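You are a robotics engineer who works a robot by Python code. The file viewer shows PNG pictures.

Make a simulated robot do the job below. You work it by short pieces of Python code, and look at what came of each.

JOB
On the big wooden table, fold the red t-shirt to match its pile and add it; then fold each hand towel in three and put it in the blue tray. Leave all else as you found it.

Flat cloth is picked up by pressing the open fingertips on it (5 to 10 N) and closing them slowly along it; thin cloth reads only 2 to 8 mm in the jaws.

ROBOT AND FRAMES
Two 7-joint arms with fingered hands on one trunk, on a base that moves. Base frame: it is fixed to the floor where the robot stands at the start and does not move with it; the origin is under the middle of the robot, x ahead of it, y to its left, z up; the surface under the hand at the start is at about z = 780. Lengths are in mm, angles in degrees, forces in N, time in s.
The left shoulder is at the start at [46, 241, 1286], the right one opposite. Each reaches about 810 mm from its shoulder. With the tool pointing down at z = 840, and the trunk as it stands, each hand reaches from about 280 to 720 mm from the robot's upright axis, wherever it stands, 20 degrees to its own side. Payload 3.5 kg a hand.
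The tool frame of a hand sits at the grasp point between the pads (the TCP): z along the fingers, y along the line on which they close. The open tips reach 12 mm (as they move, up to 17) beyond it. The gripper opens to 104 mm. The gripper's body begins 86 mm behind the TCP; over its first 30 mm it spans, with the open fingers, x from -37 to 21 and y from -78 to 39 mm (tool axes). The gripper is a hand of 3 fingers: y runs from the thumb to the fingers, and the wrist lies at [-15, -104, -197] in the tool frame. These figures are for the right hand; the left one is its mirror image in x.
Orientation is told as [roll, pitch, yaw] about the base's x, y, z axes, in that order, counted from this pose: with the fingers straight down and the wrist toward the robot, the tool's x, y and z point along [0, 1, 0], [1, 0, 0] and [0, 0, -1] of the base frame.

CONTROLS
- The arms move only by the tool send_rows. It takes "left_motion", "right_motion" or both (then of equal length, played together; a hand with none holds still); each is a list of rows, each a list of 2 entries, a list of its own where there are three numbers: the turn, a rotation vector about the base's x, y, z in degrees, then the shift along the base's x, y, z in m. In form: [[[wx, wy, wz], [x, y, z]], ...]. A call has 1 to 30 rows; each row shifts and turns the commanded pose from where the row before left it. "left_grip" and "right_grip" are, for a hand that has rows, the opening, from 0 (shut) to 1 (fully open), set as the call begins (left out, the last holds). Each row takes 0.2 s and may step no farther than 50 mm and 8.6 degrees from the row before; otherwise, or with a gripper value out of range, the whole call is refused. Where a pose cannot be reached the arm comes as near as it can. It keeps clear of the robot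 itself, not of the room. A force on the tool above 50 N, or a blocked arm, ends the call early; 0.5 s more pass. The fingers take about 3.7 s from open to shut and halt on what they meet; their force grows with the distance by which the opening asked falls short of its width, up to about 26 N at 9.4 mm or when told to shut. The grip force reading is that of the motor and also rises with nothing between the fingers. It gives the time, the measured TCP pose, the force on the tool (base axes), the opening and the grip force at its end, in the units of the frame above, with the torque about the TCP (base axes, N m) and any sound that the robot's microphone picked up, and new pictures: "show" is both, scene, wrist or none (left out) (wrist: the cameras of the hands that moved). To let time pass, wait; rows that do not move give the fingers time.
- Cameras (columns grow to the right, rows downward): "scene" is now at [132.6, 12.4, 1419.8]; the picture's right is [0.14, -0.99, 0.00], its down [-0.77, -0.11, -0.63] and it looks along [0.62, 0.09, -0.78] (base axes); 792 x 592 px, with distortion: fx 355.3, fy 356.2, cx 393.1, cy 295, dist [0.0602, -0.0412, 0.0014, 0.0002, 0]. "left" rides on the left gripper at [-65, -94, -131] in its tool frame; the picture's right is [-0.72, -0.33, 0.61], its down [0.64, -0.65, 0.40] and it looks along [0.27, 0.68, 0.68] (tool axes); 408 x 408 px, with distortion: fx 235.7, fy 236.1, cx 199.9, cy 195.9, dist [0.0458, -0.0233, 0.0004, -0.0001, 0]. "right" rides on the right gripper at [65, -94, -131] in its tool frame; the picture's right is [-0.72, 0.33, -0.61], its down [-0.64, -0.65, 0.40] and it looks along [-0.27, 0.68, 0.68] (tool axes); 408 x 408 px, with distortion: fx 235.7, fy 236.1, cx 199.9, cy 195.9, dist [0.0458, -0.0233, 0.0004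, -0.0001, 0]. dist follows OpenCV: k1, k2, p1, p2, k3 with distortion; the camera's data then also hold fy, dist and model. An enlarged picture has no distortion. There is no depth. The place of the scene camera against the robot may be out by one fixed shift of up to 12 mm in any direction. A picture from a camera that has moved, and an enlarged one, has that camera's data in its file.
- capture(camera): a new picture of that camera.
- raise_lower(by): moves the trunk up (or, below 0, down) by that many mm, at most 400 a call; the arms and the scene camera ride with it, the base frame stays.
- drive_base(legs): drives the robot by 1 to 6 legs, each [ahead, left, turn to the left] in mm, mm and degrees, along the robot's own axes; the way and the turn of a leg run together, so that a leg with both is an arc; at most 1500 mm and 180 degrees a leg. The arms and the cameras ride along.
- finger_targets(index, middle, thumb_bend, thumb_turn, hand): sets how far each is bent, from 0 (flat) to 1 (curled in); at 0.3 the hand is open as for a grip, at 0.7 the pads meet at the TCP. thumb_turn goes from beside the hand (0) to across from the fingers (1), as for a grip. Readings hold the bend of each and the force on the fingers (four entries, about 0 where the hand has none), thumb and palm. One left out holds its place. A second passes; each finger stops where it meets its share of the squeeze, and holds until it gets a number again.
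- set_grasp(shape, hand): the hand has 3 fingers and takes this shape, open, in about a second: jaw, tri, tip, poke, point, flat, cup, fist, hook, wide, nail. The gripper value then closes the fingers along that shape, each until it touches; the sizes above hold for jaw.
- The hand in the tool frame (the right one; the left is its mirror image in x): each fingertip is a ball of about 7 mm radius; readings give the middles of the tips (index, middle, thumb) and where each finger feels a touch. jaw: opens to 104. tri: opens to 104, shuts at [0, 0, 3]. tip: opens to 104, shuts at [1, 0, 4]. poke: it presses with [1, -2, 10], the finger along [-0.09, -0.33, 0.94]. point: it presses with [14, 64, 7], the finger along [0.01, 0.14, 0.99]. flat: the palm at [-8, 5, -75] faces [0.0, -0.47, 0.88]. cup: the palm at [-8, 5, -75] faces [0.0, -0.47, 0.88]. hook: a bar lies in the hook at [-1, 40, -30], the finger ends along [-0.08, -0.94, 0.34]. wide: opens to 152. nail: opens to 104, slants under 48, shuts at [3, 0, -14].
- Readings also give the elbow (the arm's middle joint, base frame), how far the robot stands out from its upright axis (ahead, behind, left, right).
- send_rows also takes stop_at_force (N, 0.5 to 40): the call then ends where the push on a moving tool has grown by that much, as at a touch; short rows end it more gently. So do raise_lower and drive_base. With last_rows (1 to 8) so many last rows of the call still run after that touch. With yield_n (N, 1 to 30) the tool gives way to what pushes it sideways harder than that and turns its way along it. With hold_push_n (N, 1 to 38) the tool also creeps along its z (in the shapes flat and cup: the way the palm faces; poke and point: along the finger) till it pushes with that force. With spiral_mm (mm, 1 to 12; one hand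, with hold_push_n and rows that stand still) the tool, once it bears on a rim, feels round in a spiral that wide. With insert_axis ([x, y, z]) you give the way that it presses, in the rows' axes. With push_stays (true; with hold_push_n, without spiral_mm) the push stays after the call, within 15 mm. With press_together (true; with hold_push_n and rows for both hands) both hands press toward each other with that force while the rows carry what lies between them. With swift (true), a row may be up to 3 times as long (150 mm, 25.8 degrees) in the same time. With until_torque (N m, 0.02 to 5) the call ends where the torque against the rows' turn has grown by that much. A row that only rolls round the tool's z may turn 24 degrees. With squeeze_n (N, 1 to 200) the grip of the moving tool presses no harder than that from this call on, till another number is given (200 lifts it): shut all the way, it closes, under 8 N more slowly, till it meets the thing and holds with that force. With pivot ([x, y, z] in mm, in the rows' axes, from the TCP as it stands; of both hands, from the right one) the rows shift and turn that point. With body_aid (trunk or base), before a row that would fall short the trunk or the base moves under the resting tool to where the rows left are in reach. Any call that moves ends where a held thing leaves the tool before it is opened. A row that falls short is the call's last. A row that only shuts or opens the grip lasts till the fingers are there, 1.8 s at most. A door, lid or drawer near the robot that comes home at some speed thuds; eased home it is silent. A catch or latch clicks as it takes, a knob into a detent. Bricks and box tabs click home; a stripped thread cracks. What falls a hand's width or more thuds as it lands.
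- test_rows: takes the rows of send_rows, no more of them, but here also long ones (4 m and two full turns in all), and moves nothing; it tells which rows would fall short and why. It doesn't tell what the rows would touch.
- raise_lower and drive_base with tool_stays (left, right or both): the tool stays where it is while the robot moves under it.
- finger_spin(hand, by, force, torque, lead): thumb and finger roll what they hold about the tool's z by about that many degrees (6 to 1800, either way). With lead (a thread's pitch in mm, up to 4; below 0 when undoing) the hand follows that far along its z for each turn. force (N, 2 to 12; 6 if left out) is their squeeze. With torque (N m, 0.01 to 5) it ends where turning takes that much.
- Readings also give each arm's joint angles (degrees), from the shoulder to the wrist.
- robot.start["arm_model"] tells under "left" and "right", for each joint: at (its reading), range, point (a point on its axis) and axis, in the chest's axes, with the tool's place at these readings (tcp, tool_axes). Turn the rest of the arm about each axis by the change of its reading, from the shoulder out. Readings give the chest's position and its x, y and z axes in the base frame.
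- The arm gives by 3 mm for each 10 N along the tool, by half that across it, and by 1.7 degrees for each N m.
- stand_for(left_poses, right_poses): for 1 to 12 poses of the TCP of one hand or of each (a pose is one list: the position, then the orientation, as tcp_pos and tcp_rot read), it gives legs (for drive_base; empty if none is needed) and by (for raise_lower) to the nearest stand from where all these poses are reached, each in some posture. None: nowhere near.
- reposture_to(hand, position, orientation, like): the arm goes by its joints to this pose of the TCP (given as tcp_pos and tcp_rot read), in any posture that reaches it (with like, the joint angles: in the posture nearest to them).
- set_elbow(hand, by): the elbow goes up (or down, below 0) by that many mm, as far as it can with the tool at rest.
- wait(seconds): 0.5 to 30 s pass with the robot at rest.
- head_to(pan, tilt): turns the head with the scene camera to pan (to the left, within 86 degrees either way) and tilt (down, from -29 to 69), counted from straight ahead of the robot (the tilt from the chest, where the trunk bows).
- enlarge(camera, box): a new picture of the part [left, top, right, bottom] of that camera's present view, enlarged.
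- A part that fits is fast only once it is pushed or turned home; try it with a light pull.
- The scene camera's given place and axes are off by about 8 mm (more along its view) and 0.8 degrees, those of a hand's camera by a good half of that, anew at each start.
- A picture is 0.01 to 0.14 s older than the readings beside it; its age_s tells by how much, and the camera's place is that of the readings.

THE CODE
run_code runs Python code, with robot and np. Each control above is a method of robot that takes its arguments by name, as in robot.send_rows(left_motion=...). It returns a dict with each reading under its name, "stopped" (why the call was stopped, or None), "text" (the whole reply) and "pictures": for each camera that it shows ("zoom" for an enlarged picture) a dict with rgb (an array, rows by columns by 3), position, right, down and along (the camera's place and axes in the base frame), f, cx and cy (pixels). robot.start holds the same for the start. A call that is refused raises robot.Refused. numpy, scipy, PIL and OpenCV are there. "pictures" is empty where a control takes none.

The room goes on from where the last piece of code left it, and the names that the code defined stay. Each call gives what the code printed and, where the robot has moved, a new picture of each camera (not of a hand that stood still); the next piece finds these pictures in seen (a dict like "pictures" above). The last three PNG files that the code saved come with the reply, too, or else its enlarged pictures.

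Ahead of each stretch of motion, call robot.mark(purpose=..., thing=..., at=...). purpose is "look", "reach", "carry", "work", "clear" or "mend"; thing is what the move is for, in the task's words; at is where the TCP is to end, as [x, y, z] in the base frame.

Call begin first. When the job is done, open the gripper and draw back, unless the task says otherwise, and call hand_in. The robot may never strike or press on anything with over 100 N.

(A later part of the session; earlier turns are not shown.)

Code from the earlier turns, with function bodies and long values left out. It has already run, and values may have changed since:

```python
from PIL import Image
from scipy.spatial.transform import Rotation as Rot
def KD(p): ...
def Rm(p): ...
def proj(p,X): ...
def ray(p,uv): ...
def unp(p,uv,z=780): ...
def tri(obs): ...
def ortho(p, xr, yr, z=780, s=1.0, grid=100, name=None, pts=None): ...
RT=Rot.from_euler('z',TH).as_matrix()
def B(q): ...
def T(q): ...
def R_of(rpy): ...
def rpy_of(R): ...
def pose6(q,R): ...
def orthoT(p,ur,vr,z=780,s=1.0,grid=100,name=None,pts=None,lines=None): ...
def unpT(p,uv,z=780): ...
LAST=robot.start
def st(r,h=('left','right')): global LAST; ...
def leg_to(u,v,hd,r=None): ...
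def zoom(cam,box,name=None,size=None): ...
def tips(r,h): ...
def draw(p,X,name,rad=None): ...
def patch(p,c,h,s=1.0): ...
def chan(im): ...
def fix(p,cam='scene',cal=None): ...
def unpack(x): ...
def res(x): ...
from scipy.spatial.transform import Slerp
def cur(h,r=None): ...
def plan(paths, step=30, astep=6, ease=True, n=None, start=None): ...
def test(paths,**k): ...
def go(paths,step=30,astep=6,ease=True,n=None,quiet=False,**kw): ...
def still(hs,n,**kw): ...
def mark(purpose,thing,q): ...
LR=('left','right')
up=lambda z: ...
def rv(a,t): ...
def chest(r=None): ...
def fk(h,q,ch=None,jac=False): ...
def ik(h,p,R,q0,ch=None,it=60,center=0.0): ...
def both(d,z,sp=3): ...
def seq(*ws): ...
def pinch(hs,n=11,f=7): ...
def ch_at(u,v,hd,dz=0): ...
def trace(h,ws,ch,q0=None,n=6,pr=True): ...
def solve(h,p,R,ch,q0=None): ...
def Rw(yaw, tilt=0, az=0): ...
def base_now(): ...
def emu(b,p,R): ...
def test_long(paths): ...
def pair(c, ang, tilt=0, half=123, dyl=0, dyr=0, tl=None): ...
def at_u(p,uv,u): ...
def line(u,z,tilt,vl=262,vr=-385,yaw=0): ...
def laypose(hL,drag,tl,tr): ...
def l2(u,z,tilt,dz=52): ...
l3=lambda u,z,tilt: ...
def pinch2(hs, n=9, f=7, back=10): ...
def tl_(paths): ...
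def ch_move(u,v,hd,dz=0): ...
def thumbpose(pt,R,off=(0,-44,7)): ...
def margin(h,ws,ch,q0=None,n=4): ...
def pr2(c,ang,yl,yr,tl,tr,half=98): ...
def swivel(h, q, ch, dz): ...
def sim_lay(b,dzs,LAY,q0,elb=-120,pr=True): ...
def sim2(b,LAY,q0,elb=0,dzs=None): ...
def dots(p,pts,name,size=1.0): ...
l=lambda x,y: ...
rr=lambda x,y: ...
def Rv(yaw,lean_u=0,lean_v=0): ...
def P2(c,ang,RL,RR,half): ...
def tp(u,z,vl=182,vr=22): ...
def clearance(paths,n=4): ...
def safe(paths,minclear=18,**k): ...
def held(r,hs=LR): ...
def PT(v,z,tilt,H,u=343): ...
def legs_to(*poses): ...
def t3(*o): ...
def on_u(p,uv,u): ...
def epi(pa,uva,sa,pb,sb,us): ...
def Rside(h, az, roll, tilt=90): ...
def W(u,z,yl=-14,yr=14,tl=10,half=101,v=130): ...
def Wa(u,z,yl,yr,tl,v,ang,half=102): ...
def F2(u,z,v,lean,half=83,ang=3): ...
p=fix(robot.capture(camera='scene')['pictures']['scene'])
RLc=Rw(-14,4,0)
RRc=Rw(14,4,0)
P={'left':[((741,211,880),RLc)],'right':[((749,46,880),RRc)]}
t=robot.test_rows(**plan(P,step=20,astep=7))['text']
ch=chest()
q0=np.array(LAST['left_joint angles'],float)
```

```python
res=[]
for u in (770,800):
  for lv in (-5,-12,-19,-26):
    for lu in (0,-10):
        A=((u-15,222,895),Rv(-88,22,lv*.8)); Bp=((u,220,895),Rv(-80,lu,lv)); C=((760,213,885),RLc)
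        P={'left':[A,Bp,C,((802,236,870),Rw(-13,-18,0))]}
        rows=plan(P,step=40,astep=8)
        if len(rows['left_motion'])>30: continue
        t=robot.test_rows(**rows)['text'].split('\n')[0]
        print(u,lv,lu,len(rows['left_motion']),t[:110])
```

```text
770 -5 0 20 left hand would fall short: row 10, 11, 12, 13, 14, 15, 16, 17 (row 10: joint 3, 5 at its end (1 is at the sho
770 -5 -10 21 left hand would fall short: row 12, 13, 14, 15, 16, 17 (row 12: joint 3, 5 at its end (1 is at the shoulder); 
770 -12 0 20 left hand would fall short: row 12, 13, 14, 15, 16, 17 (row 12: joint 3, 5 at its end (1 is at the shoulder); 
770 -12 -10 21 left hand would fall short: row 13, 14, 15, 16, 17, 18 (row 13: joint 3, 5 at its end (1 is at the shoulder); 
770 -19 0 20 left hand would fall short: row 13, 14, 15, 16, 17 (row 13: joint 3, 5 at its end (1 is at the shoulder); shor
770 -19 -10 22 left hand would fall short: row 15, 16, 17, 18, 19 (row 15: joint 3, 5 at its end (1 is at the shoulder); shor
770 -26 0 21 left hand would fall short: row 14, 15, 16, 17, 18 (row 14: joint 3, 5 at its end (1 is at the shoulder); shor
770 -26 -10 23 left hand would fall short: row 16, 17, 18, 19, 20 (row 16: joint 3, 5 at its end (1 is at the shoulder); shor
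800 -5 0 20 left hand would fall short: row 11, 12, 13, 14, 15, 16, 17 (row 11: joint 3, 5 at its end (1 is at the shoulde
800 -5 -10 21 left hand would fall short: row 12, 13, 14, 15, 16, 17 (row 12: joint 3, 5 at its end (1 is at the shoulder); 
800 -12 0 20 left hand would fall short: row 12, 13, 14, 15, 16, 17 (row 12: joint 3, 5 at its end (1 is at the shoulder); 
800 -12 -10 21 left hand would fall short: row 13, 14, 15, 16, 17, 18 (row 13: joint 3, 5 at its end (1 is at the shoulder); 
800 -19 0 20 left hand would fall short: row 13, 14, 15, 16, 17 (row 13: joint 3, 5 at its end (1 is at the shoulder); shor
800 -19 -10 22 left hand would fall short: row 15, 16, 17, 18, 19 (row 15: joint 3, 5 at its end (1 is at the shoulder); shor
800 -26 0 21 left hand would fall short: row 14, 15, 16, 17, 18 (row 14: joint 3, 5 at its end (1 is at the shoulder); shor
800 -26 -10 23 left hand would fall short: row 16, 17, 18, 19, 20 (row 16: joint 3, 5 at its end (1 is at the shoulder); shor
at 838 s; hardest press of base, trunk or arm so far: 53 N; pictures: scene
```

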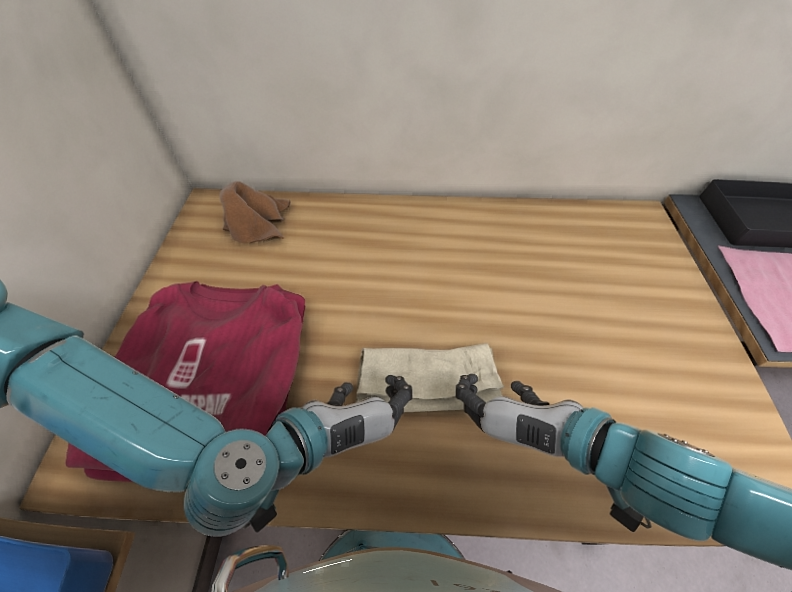

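```python
from scipy.optimize import least_squares
def solve_pos(h,q,p,w=0.15):
    def f(x):
        qq=np.r_[x,q[4:]]; return np.r_[fk(h,qq,ch)[0]-p,w*(x-q[:4])]
    x=least_squares(f,q[:4],bounds=([-64,-21,-145,4],[168,145,145,142])).x; return np.r_[x,q[4:]]
def jpath(wps,n=4):
    q=q0.copy(); p0=cur('left')[0]; out=[]; w0=q0[4:].copy()
    for p,w in wps:
        for s in np.linspace(0,1,n+1)[1:]:
            q[4:]=w0+(np.array(w)-w0)*s; q=solve_pos('left',q,p0+(np.array(p)-p0)*s)
            pp,R,pts=fk('left',q,ch); out.append((pp,R,q.copy(),pts[3]))
        p0=np.array(p,float); w0=np.array(w,float)
    return out
o=jpath([((790,222,890),(150,15,-110)),((830,222,885),(140,-28,-85))])
for pp,R,q,e in o:
    Rt=RT.T@R; print(np.round(pp),'z',np.round(Rt[:,2],2),'y',np.round(Rt[:,1],2),np.round(q),np.round(e))
P={'left':[(pp,R) for pp,R,q,e in o[1::2]]+[((760,213,885),RLc),((802,236,870),Rw(-13,-18,0))]}
rows=plan(P,step=40,astep=8); print(len(rows['left_motion']))
print(robot.test_rows(**rows)['text'].split('\n')[0])
```

```text
[740. 221. 886.] z [ 0.69 -0.08 -0.72] y [ 0.02 -0.99  0.13] [  78.   35. -128.  129.  155.   51. -135.] [ 666.  585. 1156.]
[757. 222. 887.] z [ 0.62 -0.16 -0.77] y [ 0.   -0.98  0.21] [  80.   38. -127.  126.  154.   39. -126.] [ 662.  597. 1169.]
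[773. 222. 889.] z [ 0.55 -0.23 -0.81] y [-0.01 -0.96  0.26] [  83.   39. -125.  121.  152.   27. -118.] [ 661.  603. 1180.]
[790. 222. 890.] z [ 0.46 -0.27 -0.84] y [-0.02 -0.95  0.3 ] [  84.   39. -123.  115.  150.   15. -110.] [ 663.  604. 1188.]
[800. 222. 889.] z [ 0.38 -0.3  -0.88] y [-0.06 -0.95  0.3 ] [  86.   38. -122.  109.  148.    4. -104.] [ 667.  599. 1193.]
[810. 222. 888.] z [ 0.29 -0.3  -0.91] y [-0.1  -0.95  0.28] [  86.   36. -120.  103.  145.   -6.  -98.] [ 675.  590. 1196.]
[820. 222. 886.] z [ 0.19 -0.27 -0.94] y [-0.12 -0.96  0.25] [  87.   33. -118.   96.  142.  -17.  -91.] [ 684.  576. 1198.]
[830. 222. 885.] z [ 0.09 -0.22 -0.97] y [-0.14 -0.97  0.2 ] [  87.   29. -115.   88.  140.  -28.  -85.] [ 695.  557. 1197.]
22
left hand would fall short: row 14, 15, 16, 17, 18, 19 (row 14: joint 3, 5 at its end (1 is at the shoulder); short by 11.0 mm and 8.0 degrees; another posture of the arm reaches the last pose; with body_aid the robot looks for a place from which the rows are in reach)
at 838 s; hardest press of base, trunk or arm so far: 53 N; pictures: scene
```

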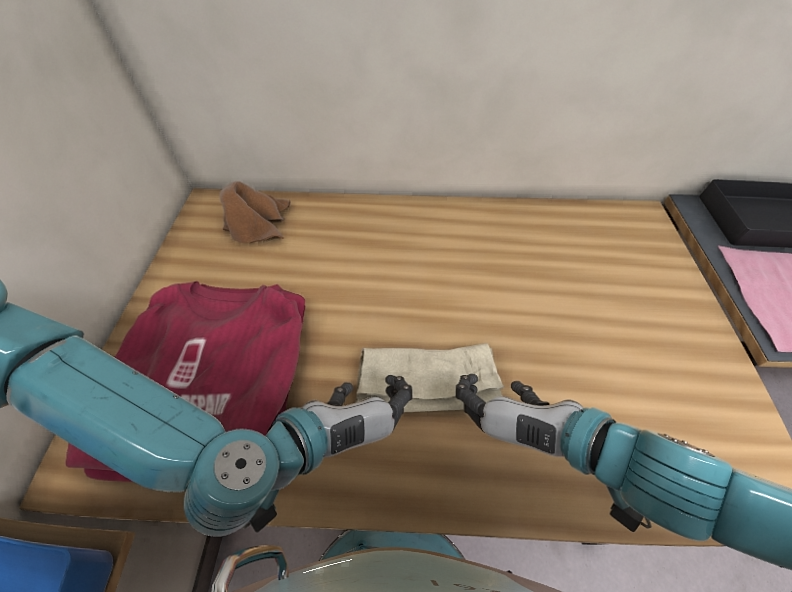

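```python
for ucross in (830,860):
    o=jpath([((ucross-40,222,890),(150,15,-110)),((ucross,222,885),(135,-30,-85)),((ucross-10,222,885),(90,-55,-20)),((780,215,885),(35,-75,65))])
    for pp,R,q,e in o[7::2]:
        Rt=RT.T@R; print(np.round(pp),'z',np.round(Rt[:,2],2),'y',np.round(Rt[:,1],2),np.round(q),np.round(e))
    P={'left':[(pp,R) for pp,R,q,e in o[1::2]]+[((760,213,885),RLc)]}
    rows=plan(P,step=45,astep=8.4); print(len(rows['left_motion']))
    print(robot.test_rows(**rows)['text'].split('\n')[0])
```

```text
[830. 222. 885.] z [ 0.13 -0.19 -0.97] y [-0.23 -0.96  0.16] [  87.   28. -114.   88.  135.  -30.  -85.] [ 697.  553. 1199.]
[825. 222. 885.] z [ 0.01  0.07 -1.  ] y [-0.14 -0.99 -0.07] [  87.   22. -110.   85.  112.  -42.  -52.] [ 711.  522. 1202.]
[820. 222. 885.] z [-0.04  0.34 -0.94] y [ 0.05 -0.94 -0.34] [  87.   16. -106.   86.   90.  -55.  -20.] [ 720.  491. 1199.]
[800. 218. 885.] z [-0.02  0.44 -0.9 ] y [ 0.43 -0.81 -0.41] [  86.   15. -106.   99.   62.  -65.   22.] [ 721.  483. 1192.]
[780. 215. 885.] z [ 0.06  0.3  -0.95] y [ 0.78 -0.6  -0.14] [  83.   17. -110.  114.   35.  -75.   65.] [ 714.  495. 1177.]
23
every row is in reach
[860. 222. 885.] z [ 0.17 -0.17 -0.97] y [-0.2  -0.97  0.14] [  87.   26. -114.   83.  135.  -30.  -85.] [ 702.  543. 1198.]
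[855. 222. 885.] z [ 0.04  0.08 -1.  ] y [-0.09 -0.99 -0.09] [  88.   20. -110.   79.  112.  -42.  -52.] [ 715.  511. 1202.]
[850. 222. 885.] z [-0.03  0.35 -0.94] y [ 0.12 -0.93 -0.35] [  87.   14. -106.   80.   90.  -55.  -20.] [ 723.  479. 1199.]
[815. 218. 885.] z [-0.01  0.45 -0.89] y [ 0.46 -0.79 -0.41] [  86.   13. -106.   96.   62.  -65.   22.] [ 723.  477. 1194.]
[780. 215. 885.] z [ 0.07  0.31 -0.95] y [ 0.78 -0.61 -0.14] [  83.   16. -111.  114.   35.  -75.   65.] [ 715.  493. 1179.]
22
every row is in reach
at 838 s; hardest press of base, trunk or arm so far: 53 N; pictures: scene
```

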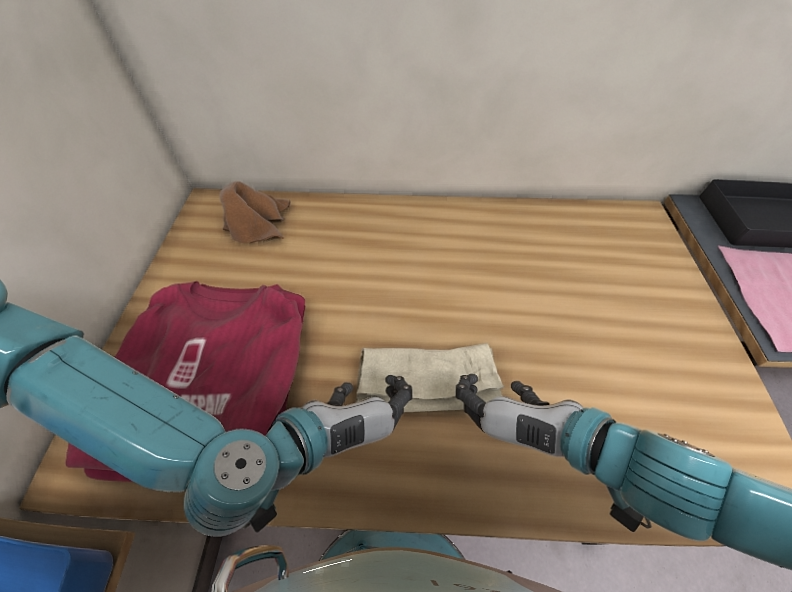

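```python
o=jpath([((790,222,890),(150,15,-110)),((830,222,885),(135,-30,-85)),((820,222,885),(90,-55,-20)),((780,215,885),(35,-75,65))])
cands=[[(o[3][0],o[3][1]),(o[7][0],o[7][1]),((815,220,885),Rv(-78,0,lv)),((752,212,868),RLc)] for lv in (6,12,18)]
R0r=cur('right')[1]; slr=Slerp([0,1],Rot.from_matrix([R0r,RRc]))
right=[((745,41,885),slr(.22).as_matrix()),((752,42,885),slr(.42).as_matrix()),((756,43,882),slr(.6).as_matrix()),((758,46,868),RRc)]
for c in cands:
    P={'left':c,'right':right}
    rows=plan(P,step=40,astep=8); t=robot.test_rows(**rows)['text'].split('\n')[0]; print(len(rows['left_motion']),t[:150])
    if 'every row' in t: break
else: raise SystemExit
print(clearance(P))
mark('reach','cream hand towel',(741,211,801))
r=safe(P,step=40,astep=8,left_grip=0.52,right_grip=0.52)
p=fix(robot.capture(camera='scene')['pictures']['scene'])
pl=fix(robot.capture(camera='left')['pictures']['left'],'left'); prr=fix(robot.capture(camera='right')['pictures']['right'],'right')
orthoT(p,(660,900),(-40,320),z=797,s=2.5,grid=50,name='o.png')
a=orthoT(pl,(690,860),(120,290),z=795,s=3.4,grid=20); b=orthoT(prr,(690,860),(-30,140),z=795,s=3.4,grid=20)
Image.fromarray(np.hstack([a,b])).save('a.png')
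```

```text
21 every row is in reach
(28, 'left', 'tray', array([438., 410., 948.]))
t 843.9 stopped None base [335.9, 259.1, 16.0] T [386. 175.] chest [369.6, 270.9, 1252.7]
  left T [753.5 212.2 868.9] rpyT [  1.6  -4.6 -15.7] F [ 0.6  0.6 -0.1] w 53.3 gf 0.0 ff [0.0, 0.0, 0.1, 0.0, 0.0, 0.1] 
     q [46.3, 25.3, -84.7, 122.4, 3.6, -86.4, 70.7] elb [ 614.  532. 1037.]
  right T [758.6  46.1 868.1] rpyT [-0.7 -4.  13.9] F [ 0.2  0.1 -0.8] w 52.7 gf 0.1 ff [0.0, 0.0, 0.0, 0.0, 0.0, 0.0] 
     q [-4.3, 19.3, -25.0, 133.7, -1.8, -77.9, 21.6] elb [ 435. -150.  962.]
at 844 s; hardest press of base, trunk or arm so far: 53 N; pictures: scene, right, left, o.png, a.png
```

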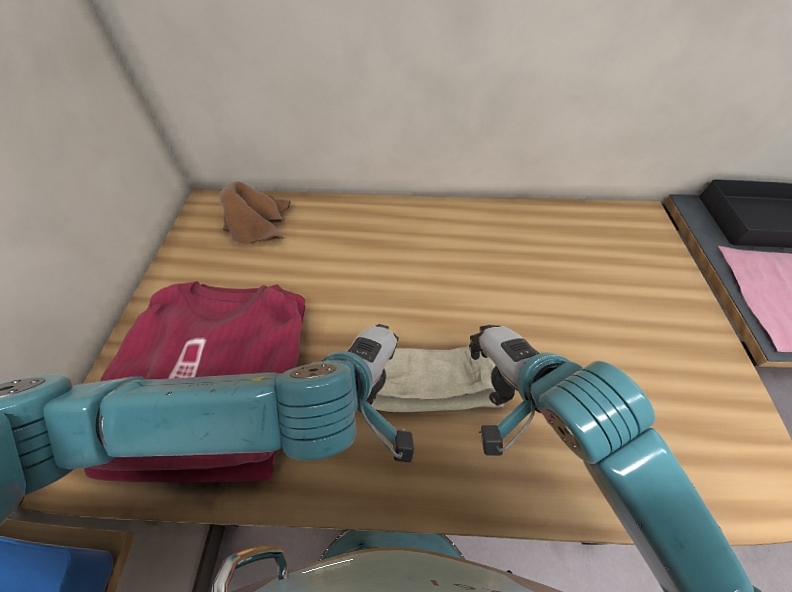

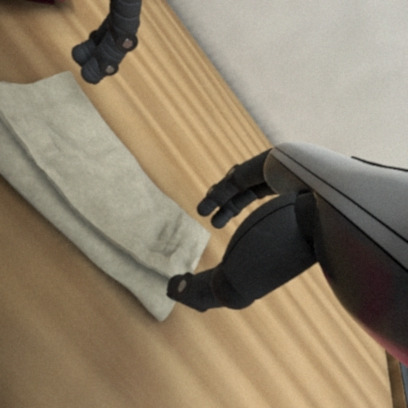

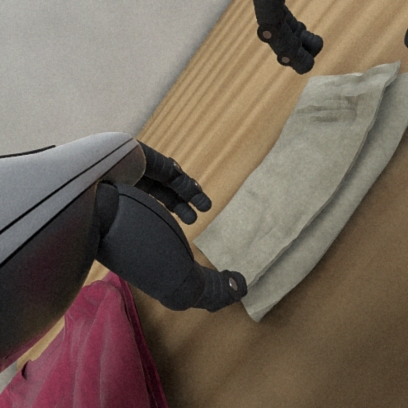

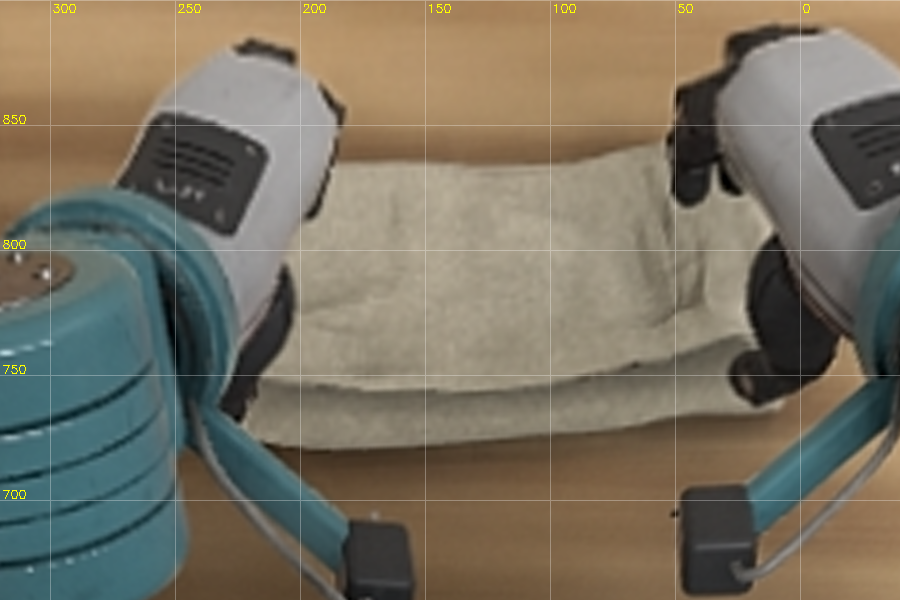

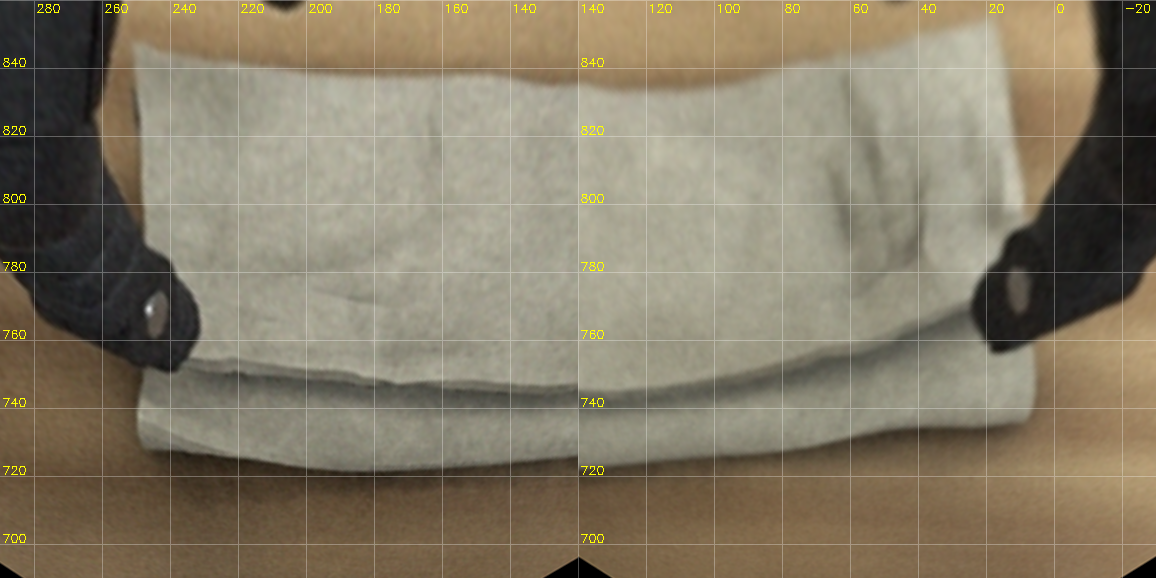

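```python
r=st(robot.set_elbow(hand='left',by=70),['left'])
P={'left':[((742,211,830),RLc),((742,211,802),RLc)],'right':[((751,47,830),RRc),((751,47,802),RRc)]}
print(tl_(P),clearance(P))
r=safe(P,step=18,minclear=25)
r=pinch2(LR,11,7,back=-12)
mark('carry','cream hand towel',(812,250,1075))
pL,pR=cur('left')[0],cur('right')[0]
r=safe({'left':[(pL+[12,0,75],None)],'right':[(pR+[12,0,75],None)]},step=18)
print(held(r))
zl=fix(zoom('left',[170,130,400,360],'zl.png',2),'left')
zr=fix(zoom('right',[10,130,240,360],'zr.png',2),'right')
```

```text
t 845.0 stopped None base [335.9, 259.1, 16.0] T [386. 175.] chest [370.0, 270.8, 1252.9]
  left T [754.5 211.8 867.7] rpyT [  1.6  -4.8 -15.5] F [0.3 0.  0.2] w 53.3 gf 0.0 ff [0.0, 0.0, 0.1, 0.1, 0.0, 0.0] 
     q [66.5, 23.6, -105.3, 122.2, 11.0, -83.7, 90.8] elb [ 674.  527. 1106.]
every row is in reach (72, 'left', 'tray', array([ 633.,  479., 1042.]))
t 846.4 stopped None base [335.9, 259.1, 16.0] T [386. 175.] chest [369.4, 270.9, 1253.5]
  left T [741.4 210.7 802.6] rpyT [  0.7  -3.5 -14.2] F [0.2 0.1 0.6] w 53.3 gf 0.1 ff [0.0, 0.1, 0.0, 0.0, 0.0, 0.1] 
     q [60.1, 21.8, -109.7, 113.1, 4.2, -77.7, 95.1] elb [ 658.  518. 1077.]
  right T [751.2  47.1 802.6] rpyT [-1.2 -3.9 14.1] F [ 0.9  0.2 -0.9] w 52.7 gf 0.0 ff [0.0, 0.0, 0.0, 0.0, 0.0, 0.0] 
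     q [-9.1, 19.3, -26.4, 123.3, -6.2, -63.7, 23.4] elb [ 410. -150.  965.]
t 847.5 stopped None base [335.9, 259.1, 16.0] T [386. 175.] chest [368.7, 270.9, 1253.6]
t 850.2 stopped None base [335.9, 259.1, 16.0] T [386. 175.] chest [368.7, 270.8, 1253.5]
  left T [754.4 206.8 799.4] rpyT [  0.8  -4.  -14.2] F [ 2.4 -0.2  7.3] w 1.9 gf 26.2 ff [0.0, 0.0, 0.1, 0.0, 0.0, 0.0] 
     q [60.2, 20.9, -108.8, 110.1, 4.6, -75.8, 94.2] elb [ 659.  513. 1076.]
  right T [764.6  51.  798.1] rpyT [-1.2 -4.6 14.2] F [0.8 1.1 8. ] w 3.7 gf 17.5 ff [0.0, 0.0, 0.0, 0.1, 0.0, 0.0] 
     q [-7.0, 18.3, -26.6, 120.4, -6.0, -62.4, 23.1] elb [ 420. -145.  962.]
[[[-5.8, 10.1, 5.1], [10.5, 9.8, 4.9], [-1.9, -10.3, 4.4]], [[6.7, 14.5, 4.2], [-10.8, 12.9, 3.4], [0.3, -11.0, 4.1]]]
t 852.4 stopped None base [335.9, 259.1, 16.0] T [386. 175.] chest [369.7, 270.9, 1253.0]
  left T [765.7 208.3 870.9] rpyT [  0.9  -3.5 -14.3] F [ 0.4 -0.2 -0.6] w 0.3 gf 26.1 ff [0.0, 0.0, 0.1, 0.0, 0.1, 0.0] 
     q [67.4, 22.9, -103.4, 119.9, 14.6, -82.5, 90.1] elb [ 678.  523. 1110.]
  right T [775.1  50.5 868.5] rpyT [-1.2 -4.  14.1] F [ 0.5  0.6 -0.8] w 4.0 gf 26.3 ff [0.0, 0.0, 0.0, 0.0, 0.0, 0.1] 
     q [-1.1, 17.7, -25.2, 130.9, -1.5, -78.6, 20.4] elb [ 451. -140.  959.]
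  !! right off by 4.9 []
True
at 853 s; hardest press of base, trunk or arm so far: 53 N; pictures: scene, right, left, zl.png, zr.png
```

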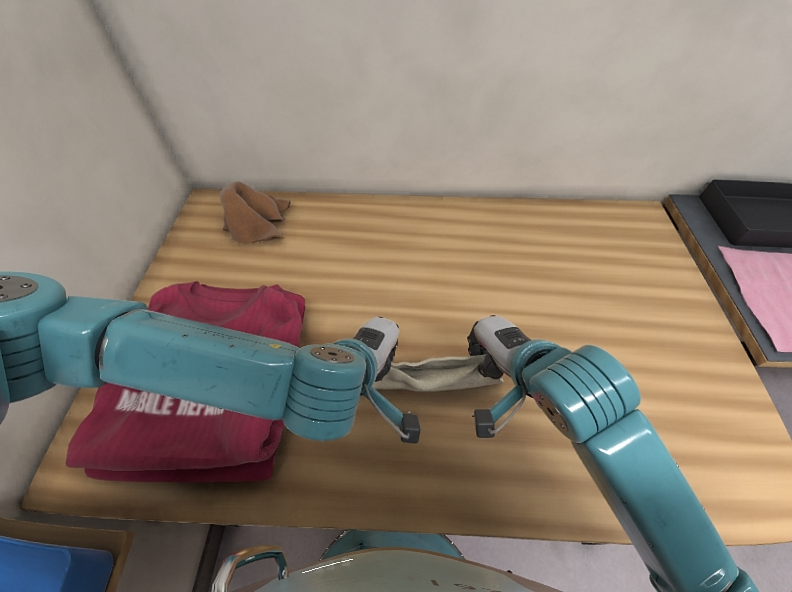

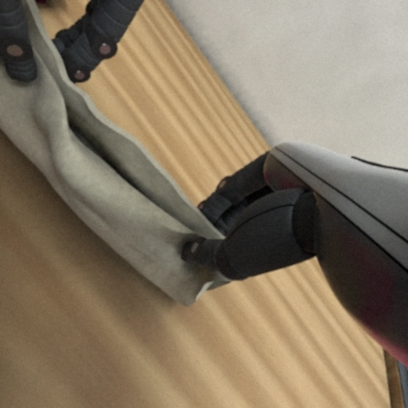

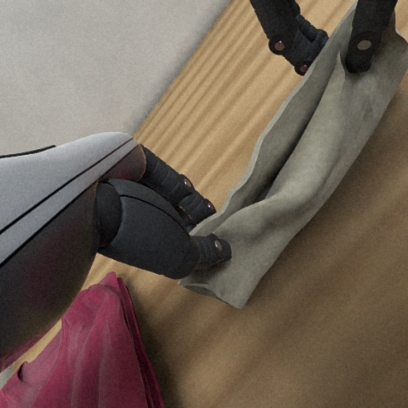

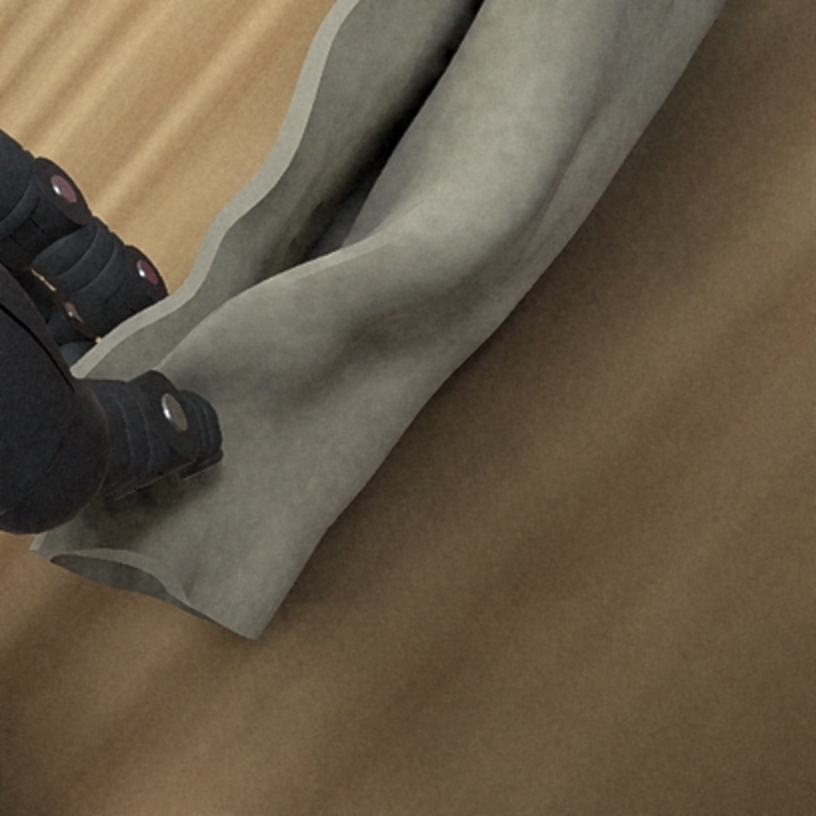

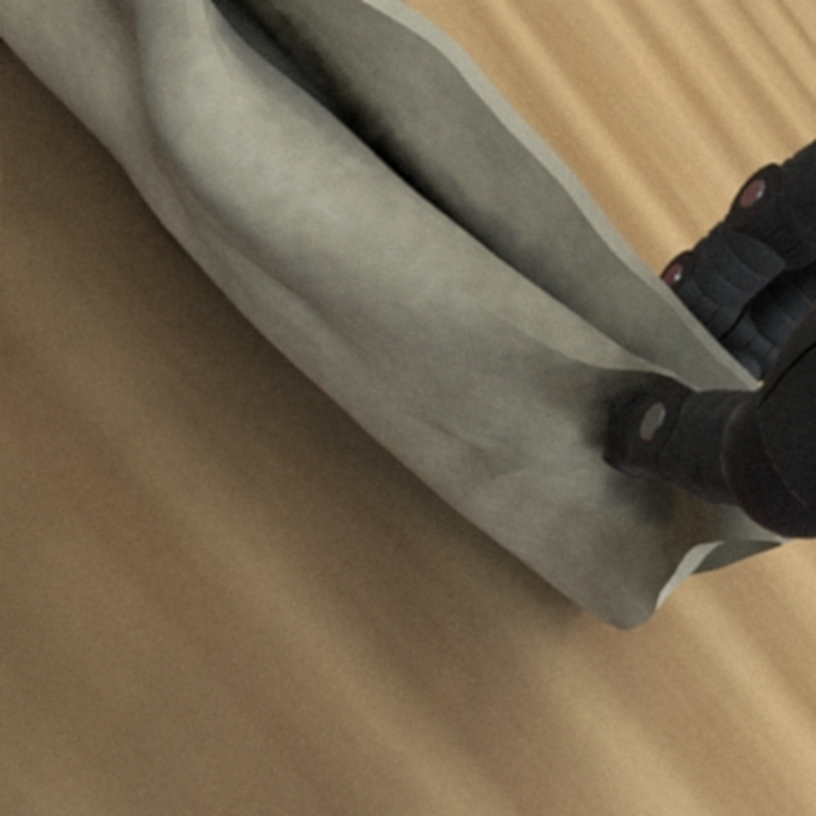

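```python
H=80
P={'left':[((790,222,960),RLc),((815,168+H,1075),RLc)],'right':[((795,62,960),RRc),((815,168-H,1075),RRc)]}
print(tl_(P),clearance(P))
r=safe(P,step=30)
u0,v0,h0=base_now()
for h in LR:
    e=T(r[h+'_elbow']); print(h,np.round(e),'radius',np.hypot(e[0]-u0,e[1]-v0),'ang',np.degrees(np.arctan2(e[1]-v0,e[0]-u0)))
print([k for k in r if 'out' in k or 'stand' in k],[r[k] for k in r if 'out' in k or 'stand' in k]); print(leg_to(348,100,90))
```

```text
every row is in reach (113, 'left', 'wall', array([ 695.,  563., 1216.]))
t 854.9 stopped None base [335.9, 259.1, 16.0] T [386. 175.] chest [369.8, 270.8, 1253.0]
  left T [ 814.9  248.  1075.1] rpyT [  0.9  -3.9 -13.9] F [ 0.1 -2.   0. ] w 0.3 gf 25.9 ff [0.0, 0.0, 0.1, 0.0, 0.1, 0.0] 
     q [90.3, 31.5, -81.9, 128.7, 49.7, -89.7, 77.7] elb [ 695.  565. 1231.]
  right T [ 814.9   86.9 1074.7] rpyT [-0.9 -3.7 14. ] F [ 0.3  2.8 -1.2] w 4.0 gf 26.0 ff [0.1, 0.0, 0.0, 0.0, 0.0, 0.0] 
     q [53.2, 25.0, -41.9, 135.6, 31.7, -115.3, 50.6] elb [ 681. -160. 1078.]
left [ 695.  565. 1231.] radius 497.4462986092065 ang 51.71650620984915
right [ 681. -160. 1078.] radius 446.30081783478727 ang -48.63172906515814
["left joints allow a turn about the tool's z of", "right joints allow a turn about the tool's z of", 'stands out'] [[230.0, -100.0], [90.0, -240.0], [480.0, 240.0, 440.0, 420.0]]
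[-89.12564330322819, -26.300131606344745, 87.3]
at 855 s; hardest press of base, trunk or arm so far: 53 N; pictures: scene, right, left
```

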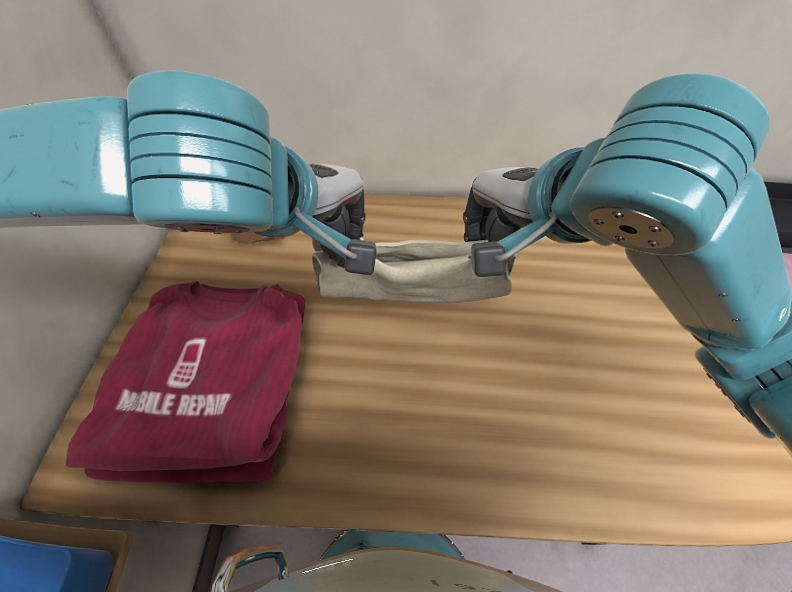

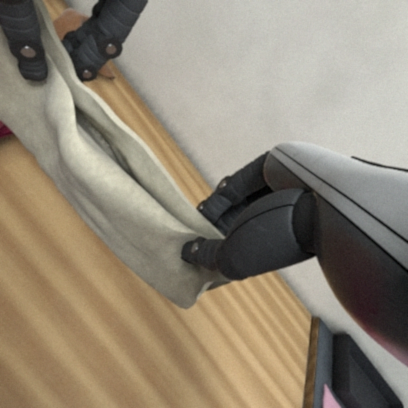

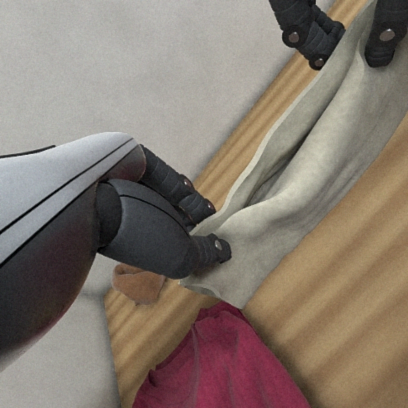

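```python
mark('carry','cream hand towel',(263,592,930))
r=st(robot.drive_base(legs=[leg_to(348,100,90)]))
print(held(r),base_now())
p=fix(robot.capture(camera='scene')['pictures']['scene'])
pl=fix(robot.capture(camera='left')['pictures']['left'],'left'); prr=fix(robot.capture(camera='right')['pictures']['right'],'right')
orthoT(p,(120,580),(440,760),z=905,s=2.2,grid=50,name='o.png')
```

```text
t 859.6 stopped None base [315.4, 177.6, 102.7] T [348. 100.] chest [308.4, 212.1, 1253.0]
  left T [ 302.2  531.7 1074.5] rpyT [ 0.9 -3.9 72.8] F [0.5 0.5 0. ] w 0.0 gf 26.0 ff [0.0, 0.0, 0.1, 0.0, 0.1, 0.0] 
     q [90.2, 31.5, -82.0, 128.7, 49.6, -89.7, 77.7] elb [ -22.  431. 1231.]
  right T [ 463.   522.3 1074.7] rpyT [ -0.8  -3.8 100.7] F [-1.1  0.5 -0.8] w 3.7 gf 25.9 ff [0.0, 0.0, 0.0, 0.0, 0.0, 0.0] 
     q [53.1, 25.0, -41.8, 135.6, 31.7, -115.2, 50.5] elb [ 702.  375. 1078.]
True (np.float64(347.7974497985009), np.float64(100.27888069608272), np.float64(89.4))
at 860 s; hardest press of base, trunk or arm so far: 53 N; pictures: scene, right, left, o.png
```

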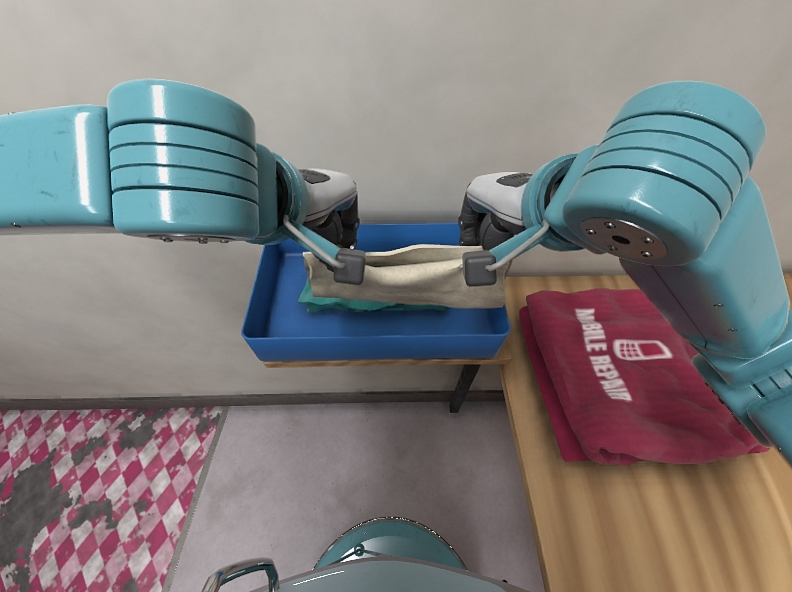

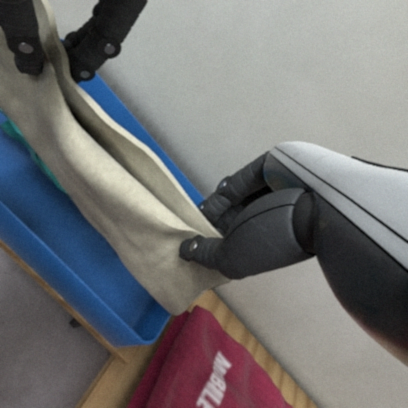

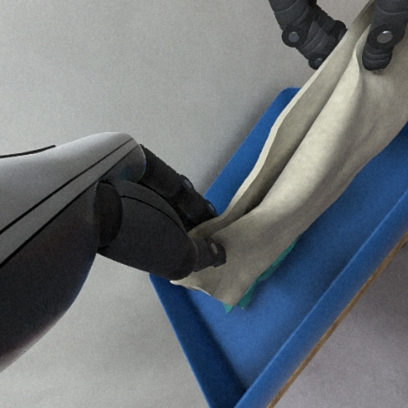

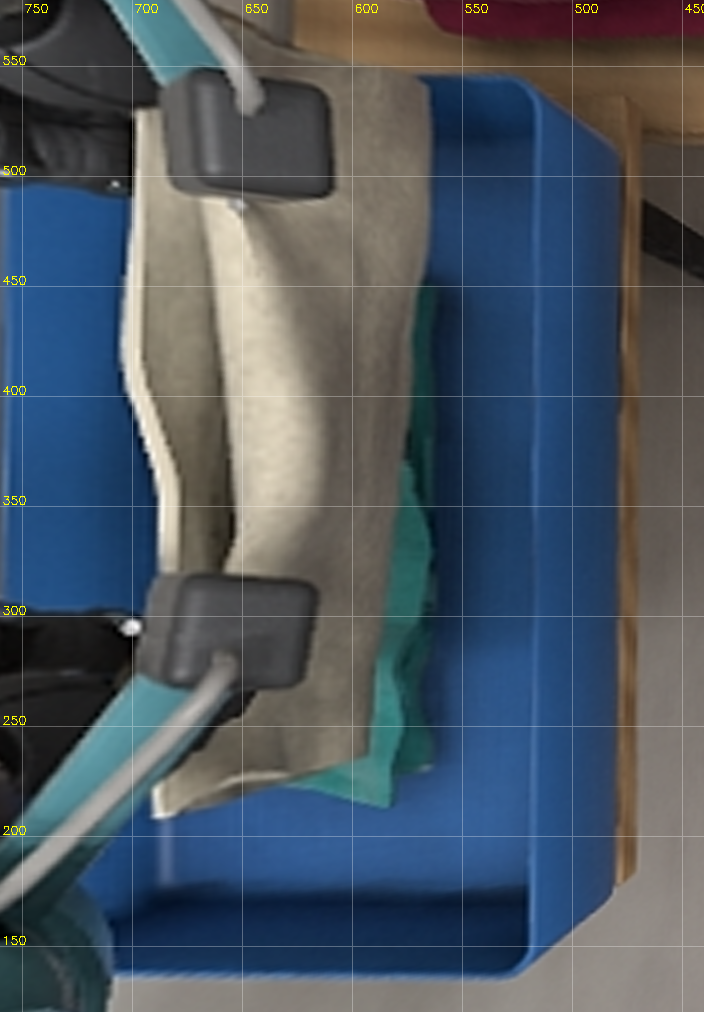

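```python
zs=fix(zoom('scene',[285,215,525,335],'zs.png',1.6))
print(zs['rgb'].shape)
print(t3((p,(313,296),1),(pl,(230,305),1)))
print(t3((p,(503,305),1),(prr,(176,316),1)))
P=seq(PT(625,1066,8,80,338),PT(665,1018,8,80,338),PT(662,994,5,80,338),PT(630,962,-4,80,338),PT(594,936,-10,80,338))
print(robot.test_rows(**plan(P,step=22))['text'].split('\n')[0],clearance(P))
```

```text
(588, 792, 3)
(array([255., 538., 988.]), [[np.float64(-1.9), np.float64(-2.3)], [np.float64(4.2), np.float64(0.3)]])
(array([509., 510., 998.]), [[np.float64(1.5), np.float64(-1.5)], [np.float64(-3.0), np.float64(0.1)]])
every row is in reach (118, 'right', 'tray', array([ 573.,  459., 1115.]))
at 860 s; hardest press of base, trunk or arm so far: 53 N; pictures: scene, zs.png
```

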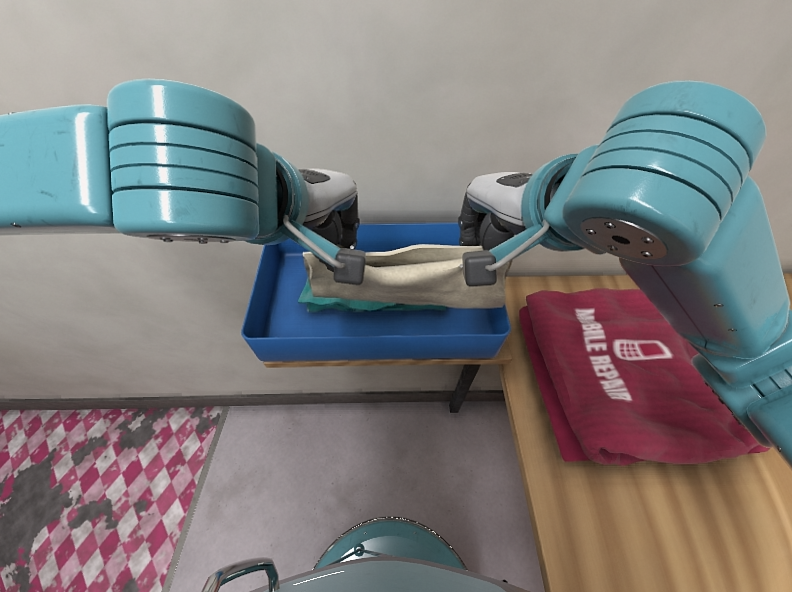

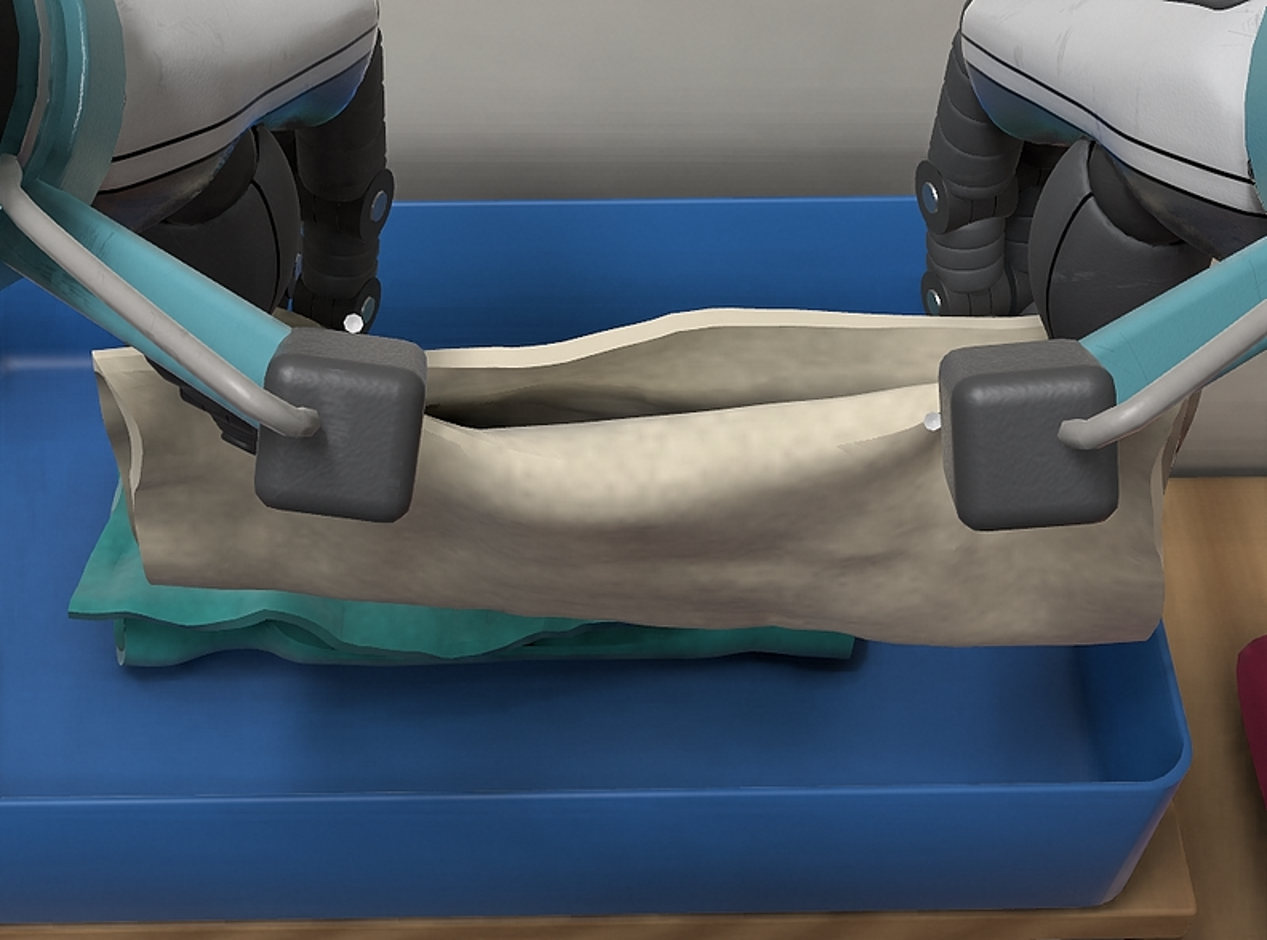

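```python
r=safe(P,step=20)
p=fix(robot.capture(camera='scene')['pictures']['scene'])
c=proj(p,np.array([B([338,615,925])]))[0]
zs=fix(zoom('scene',[c[0]-110,c[1]-80,c[0]+110,c[1]+70],'zs.png',1.5))
```

```text
t 863.5 stopped None base [315.4, 177.6, 102.7] T [348. 100.] chest [308.5, 212.0, 1252.5]
  left T [258.2 593.2 935.7] rpyT [-2.6  9.9 75.7] F [0.2 1.4 0.3] w 0.0 gf 26.1 ff [0.1, 0.0, 0.0, 0.0, 0.1, 0.0] 
     q [77.4, 34.1, -86.8, 103.8, 51.6, -70.6, 61.5] elb [ -34.  413. 1170.]
  right T [417.5 593.7 936.2] rpyT [  2.5   9.9 104. ] F [-1.2  1.2 -0.9] w 3.7 gf 26.2 ff [0.1, 0.0, 0.0, 0.0, 0.0, 0.0] 
     q [52.0, 19.9, -53.1, 100.7, 33.6, -90.0, 42.5] elb [ 673.  375. 1063.]
at 863 s; hardest press of base, trunk or arm so far: 53 N; pictures: scene, right, left, zs.png
```

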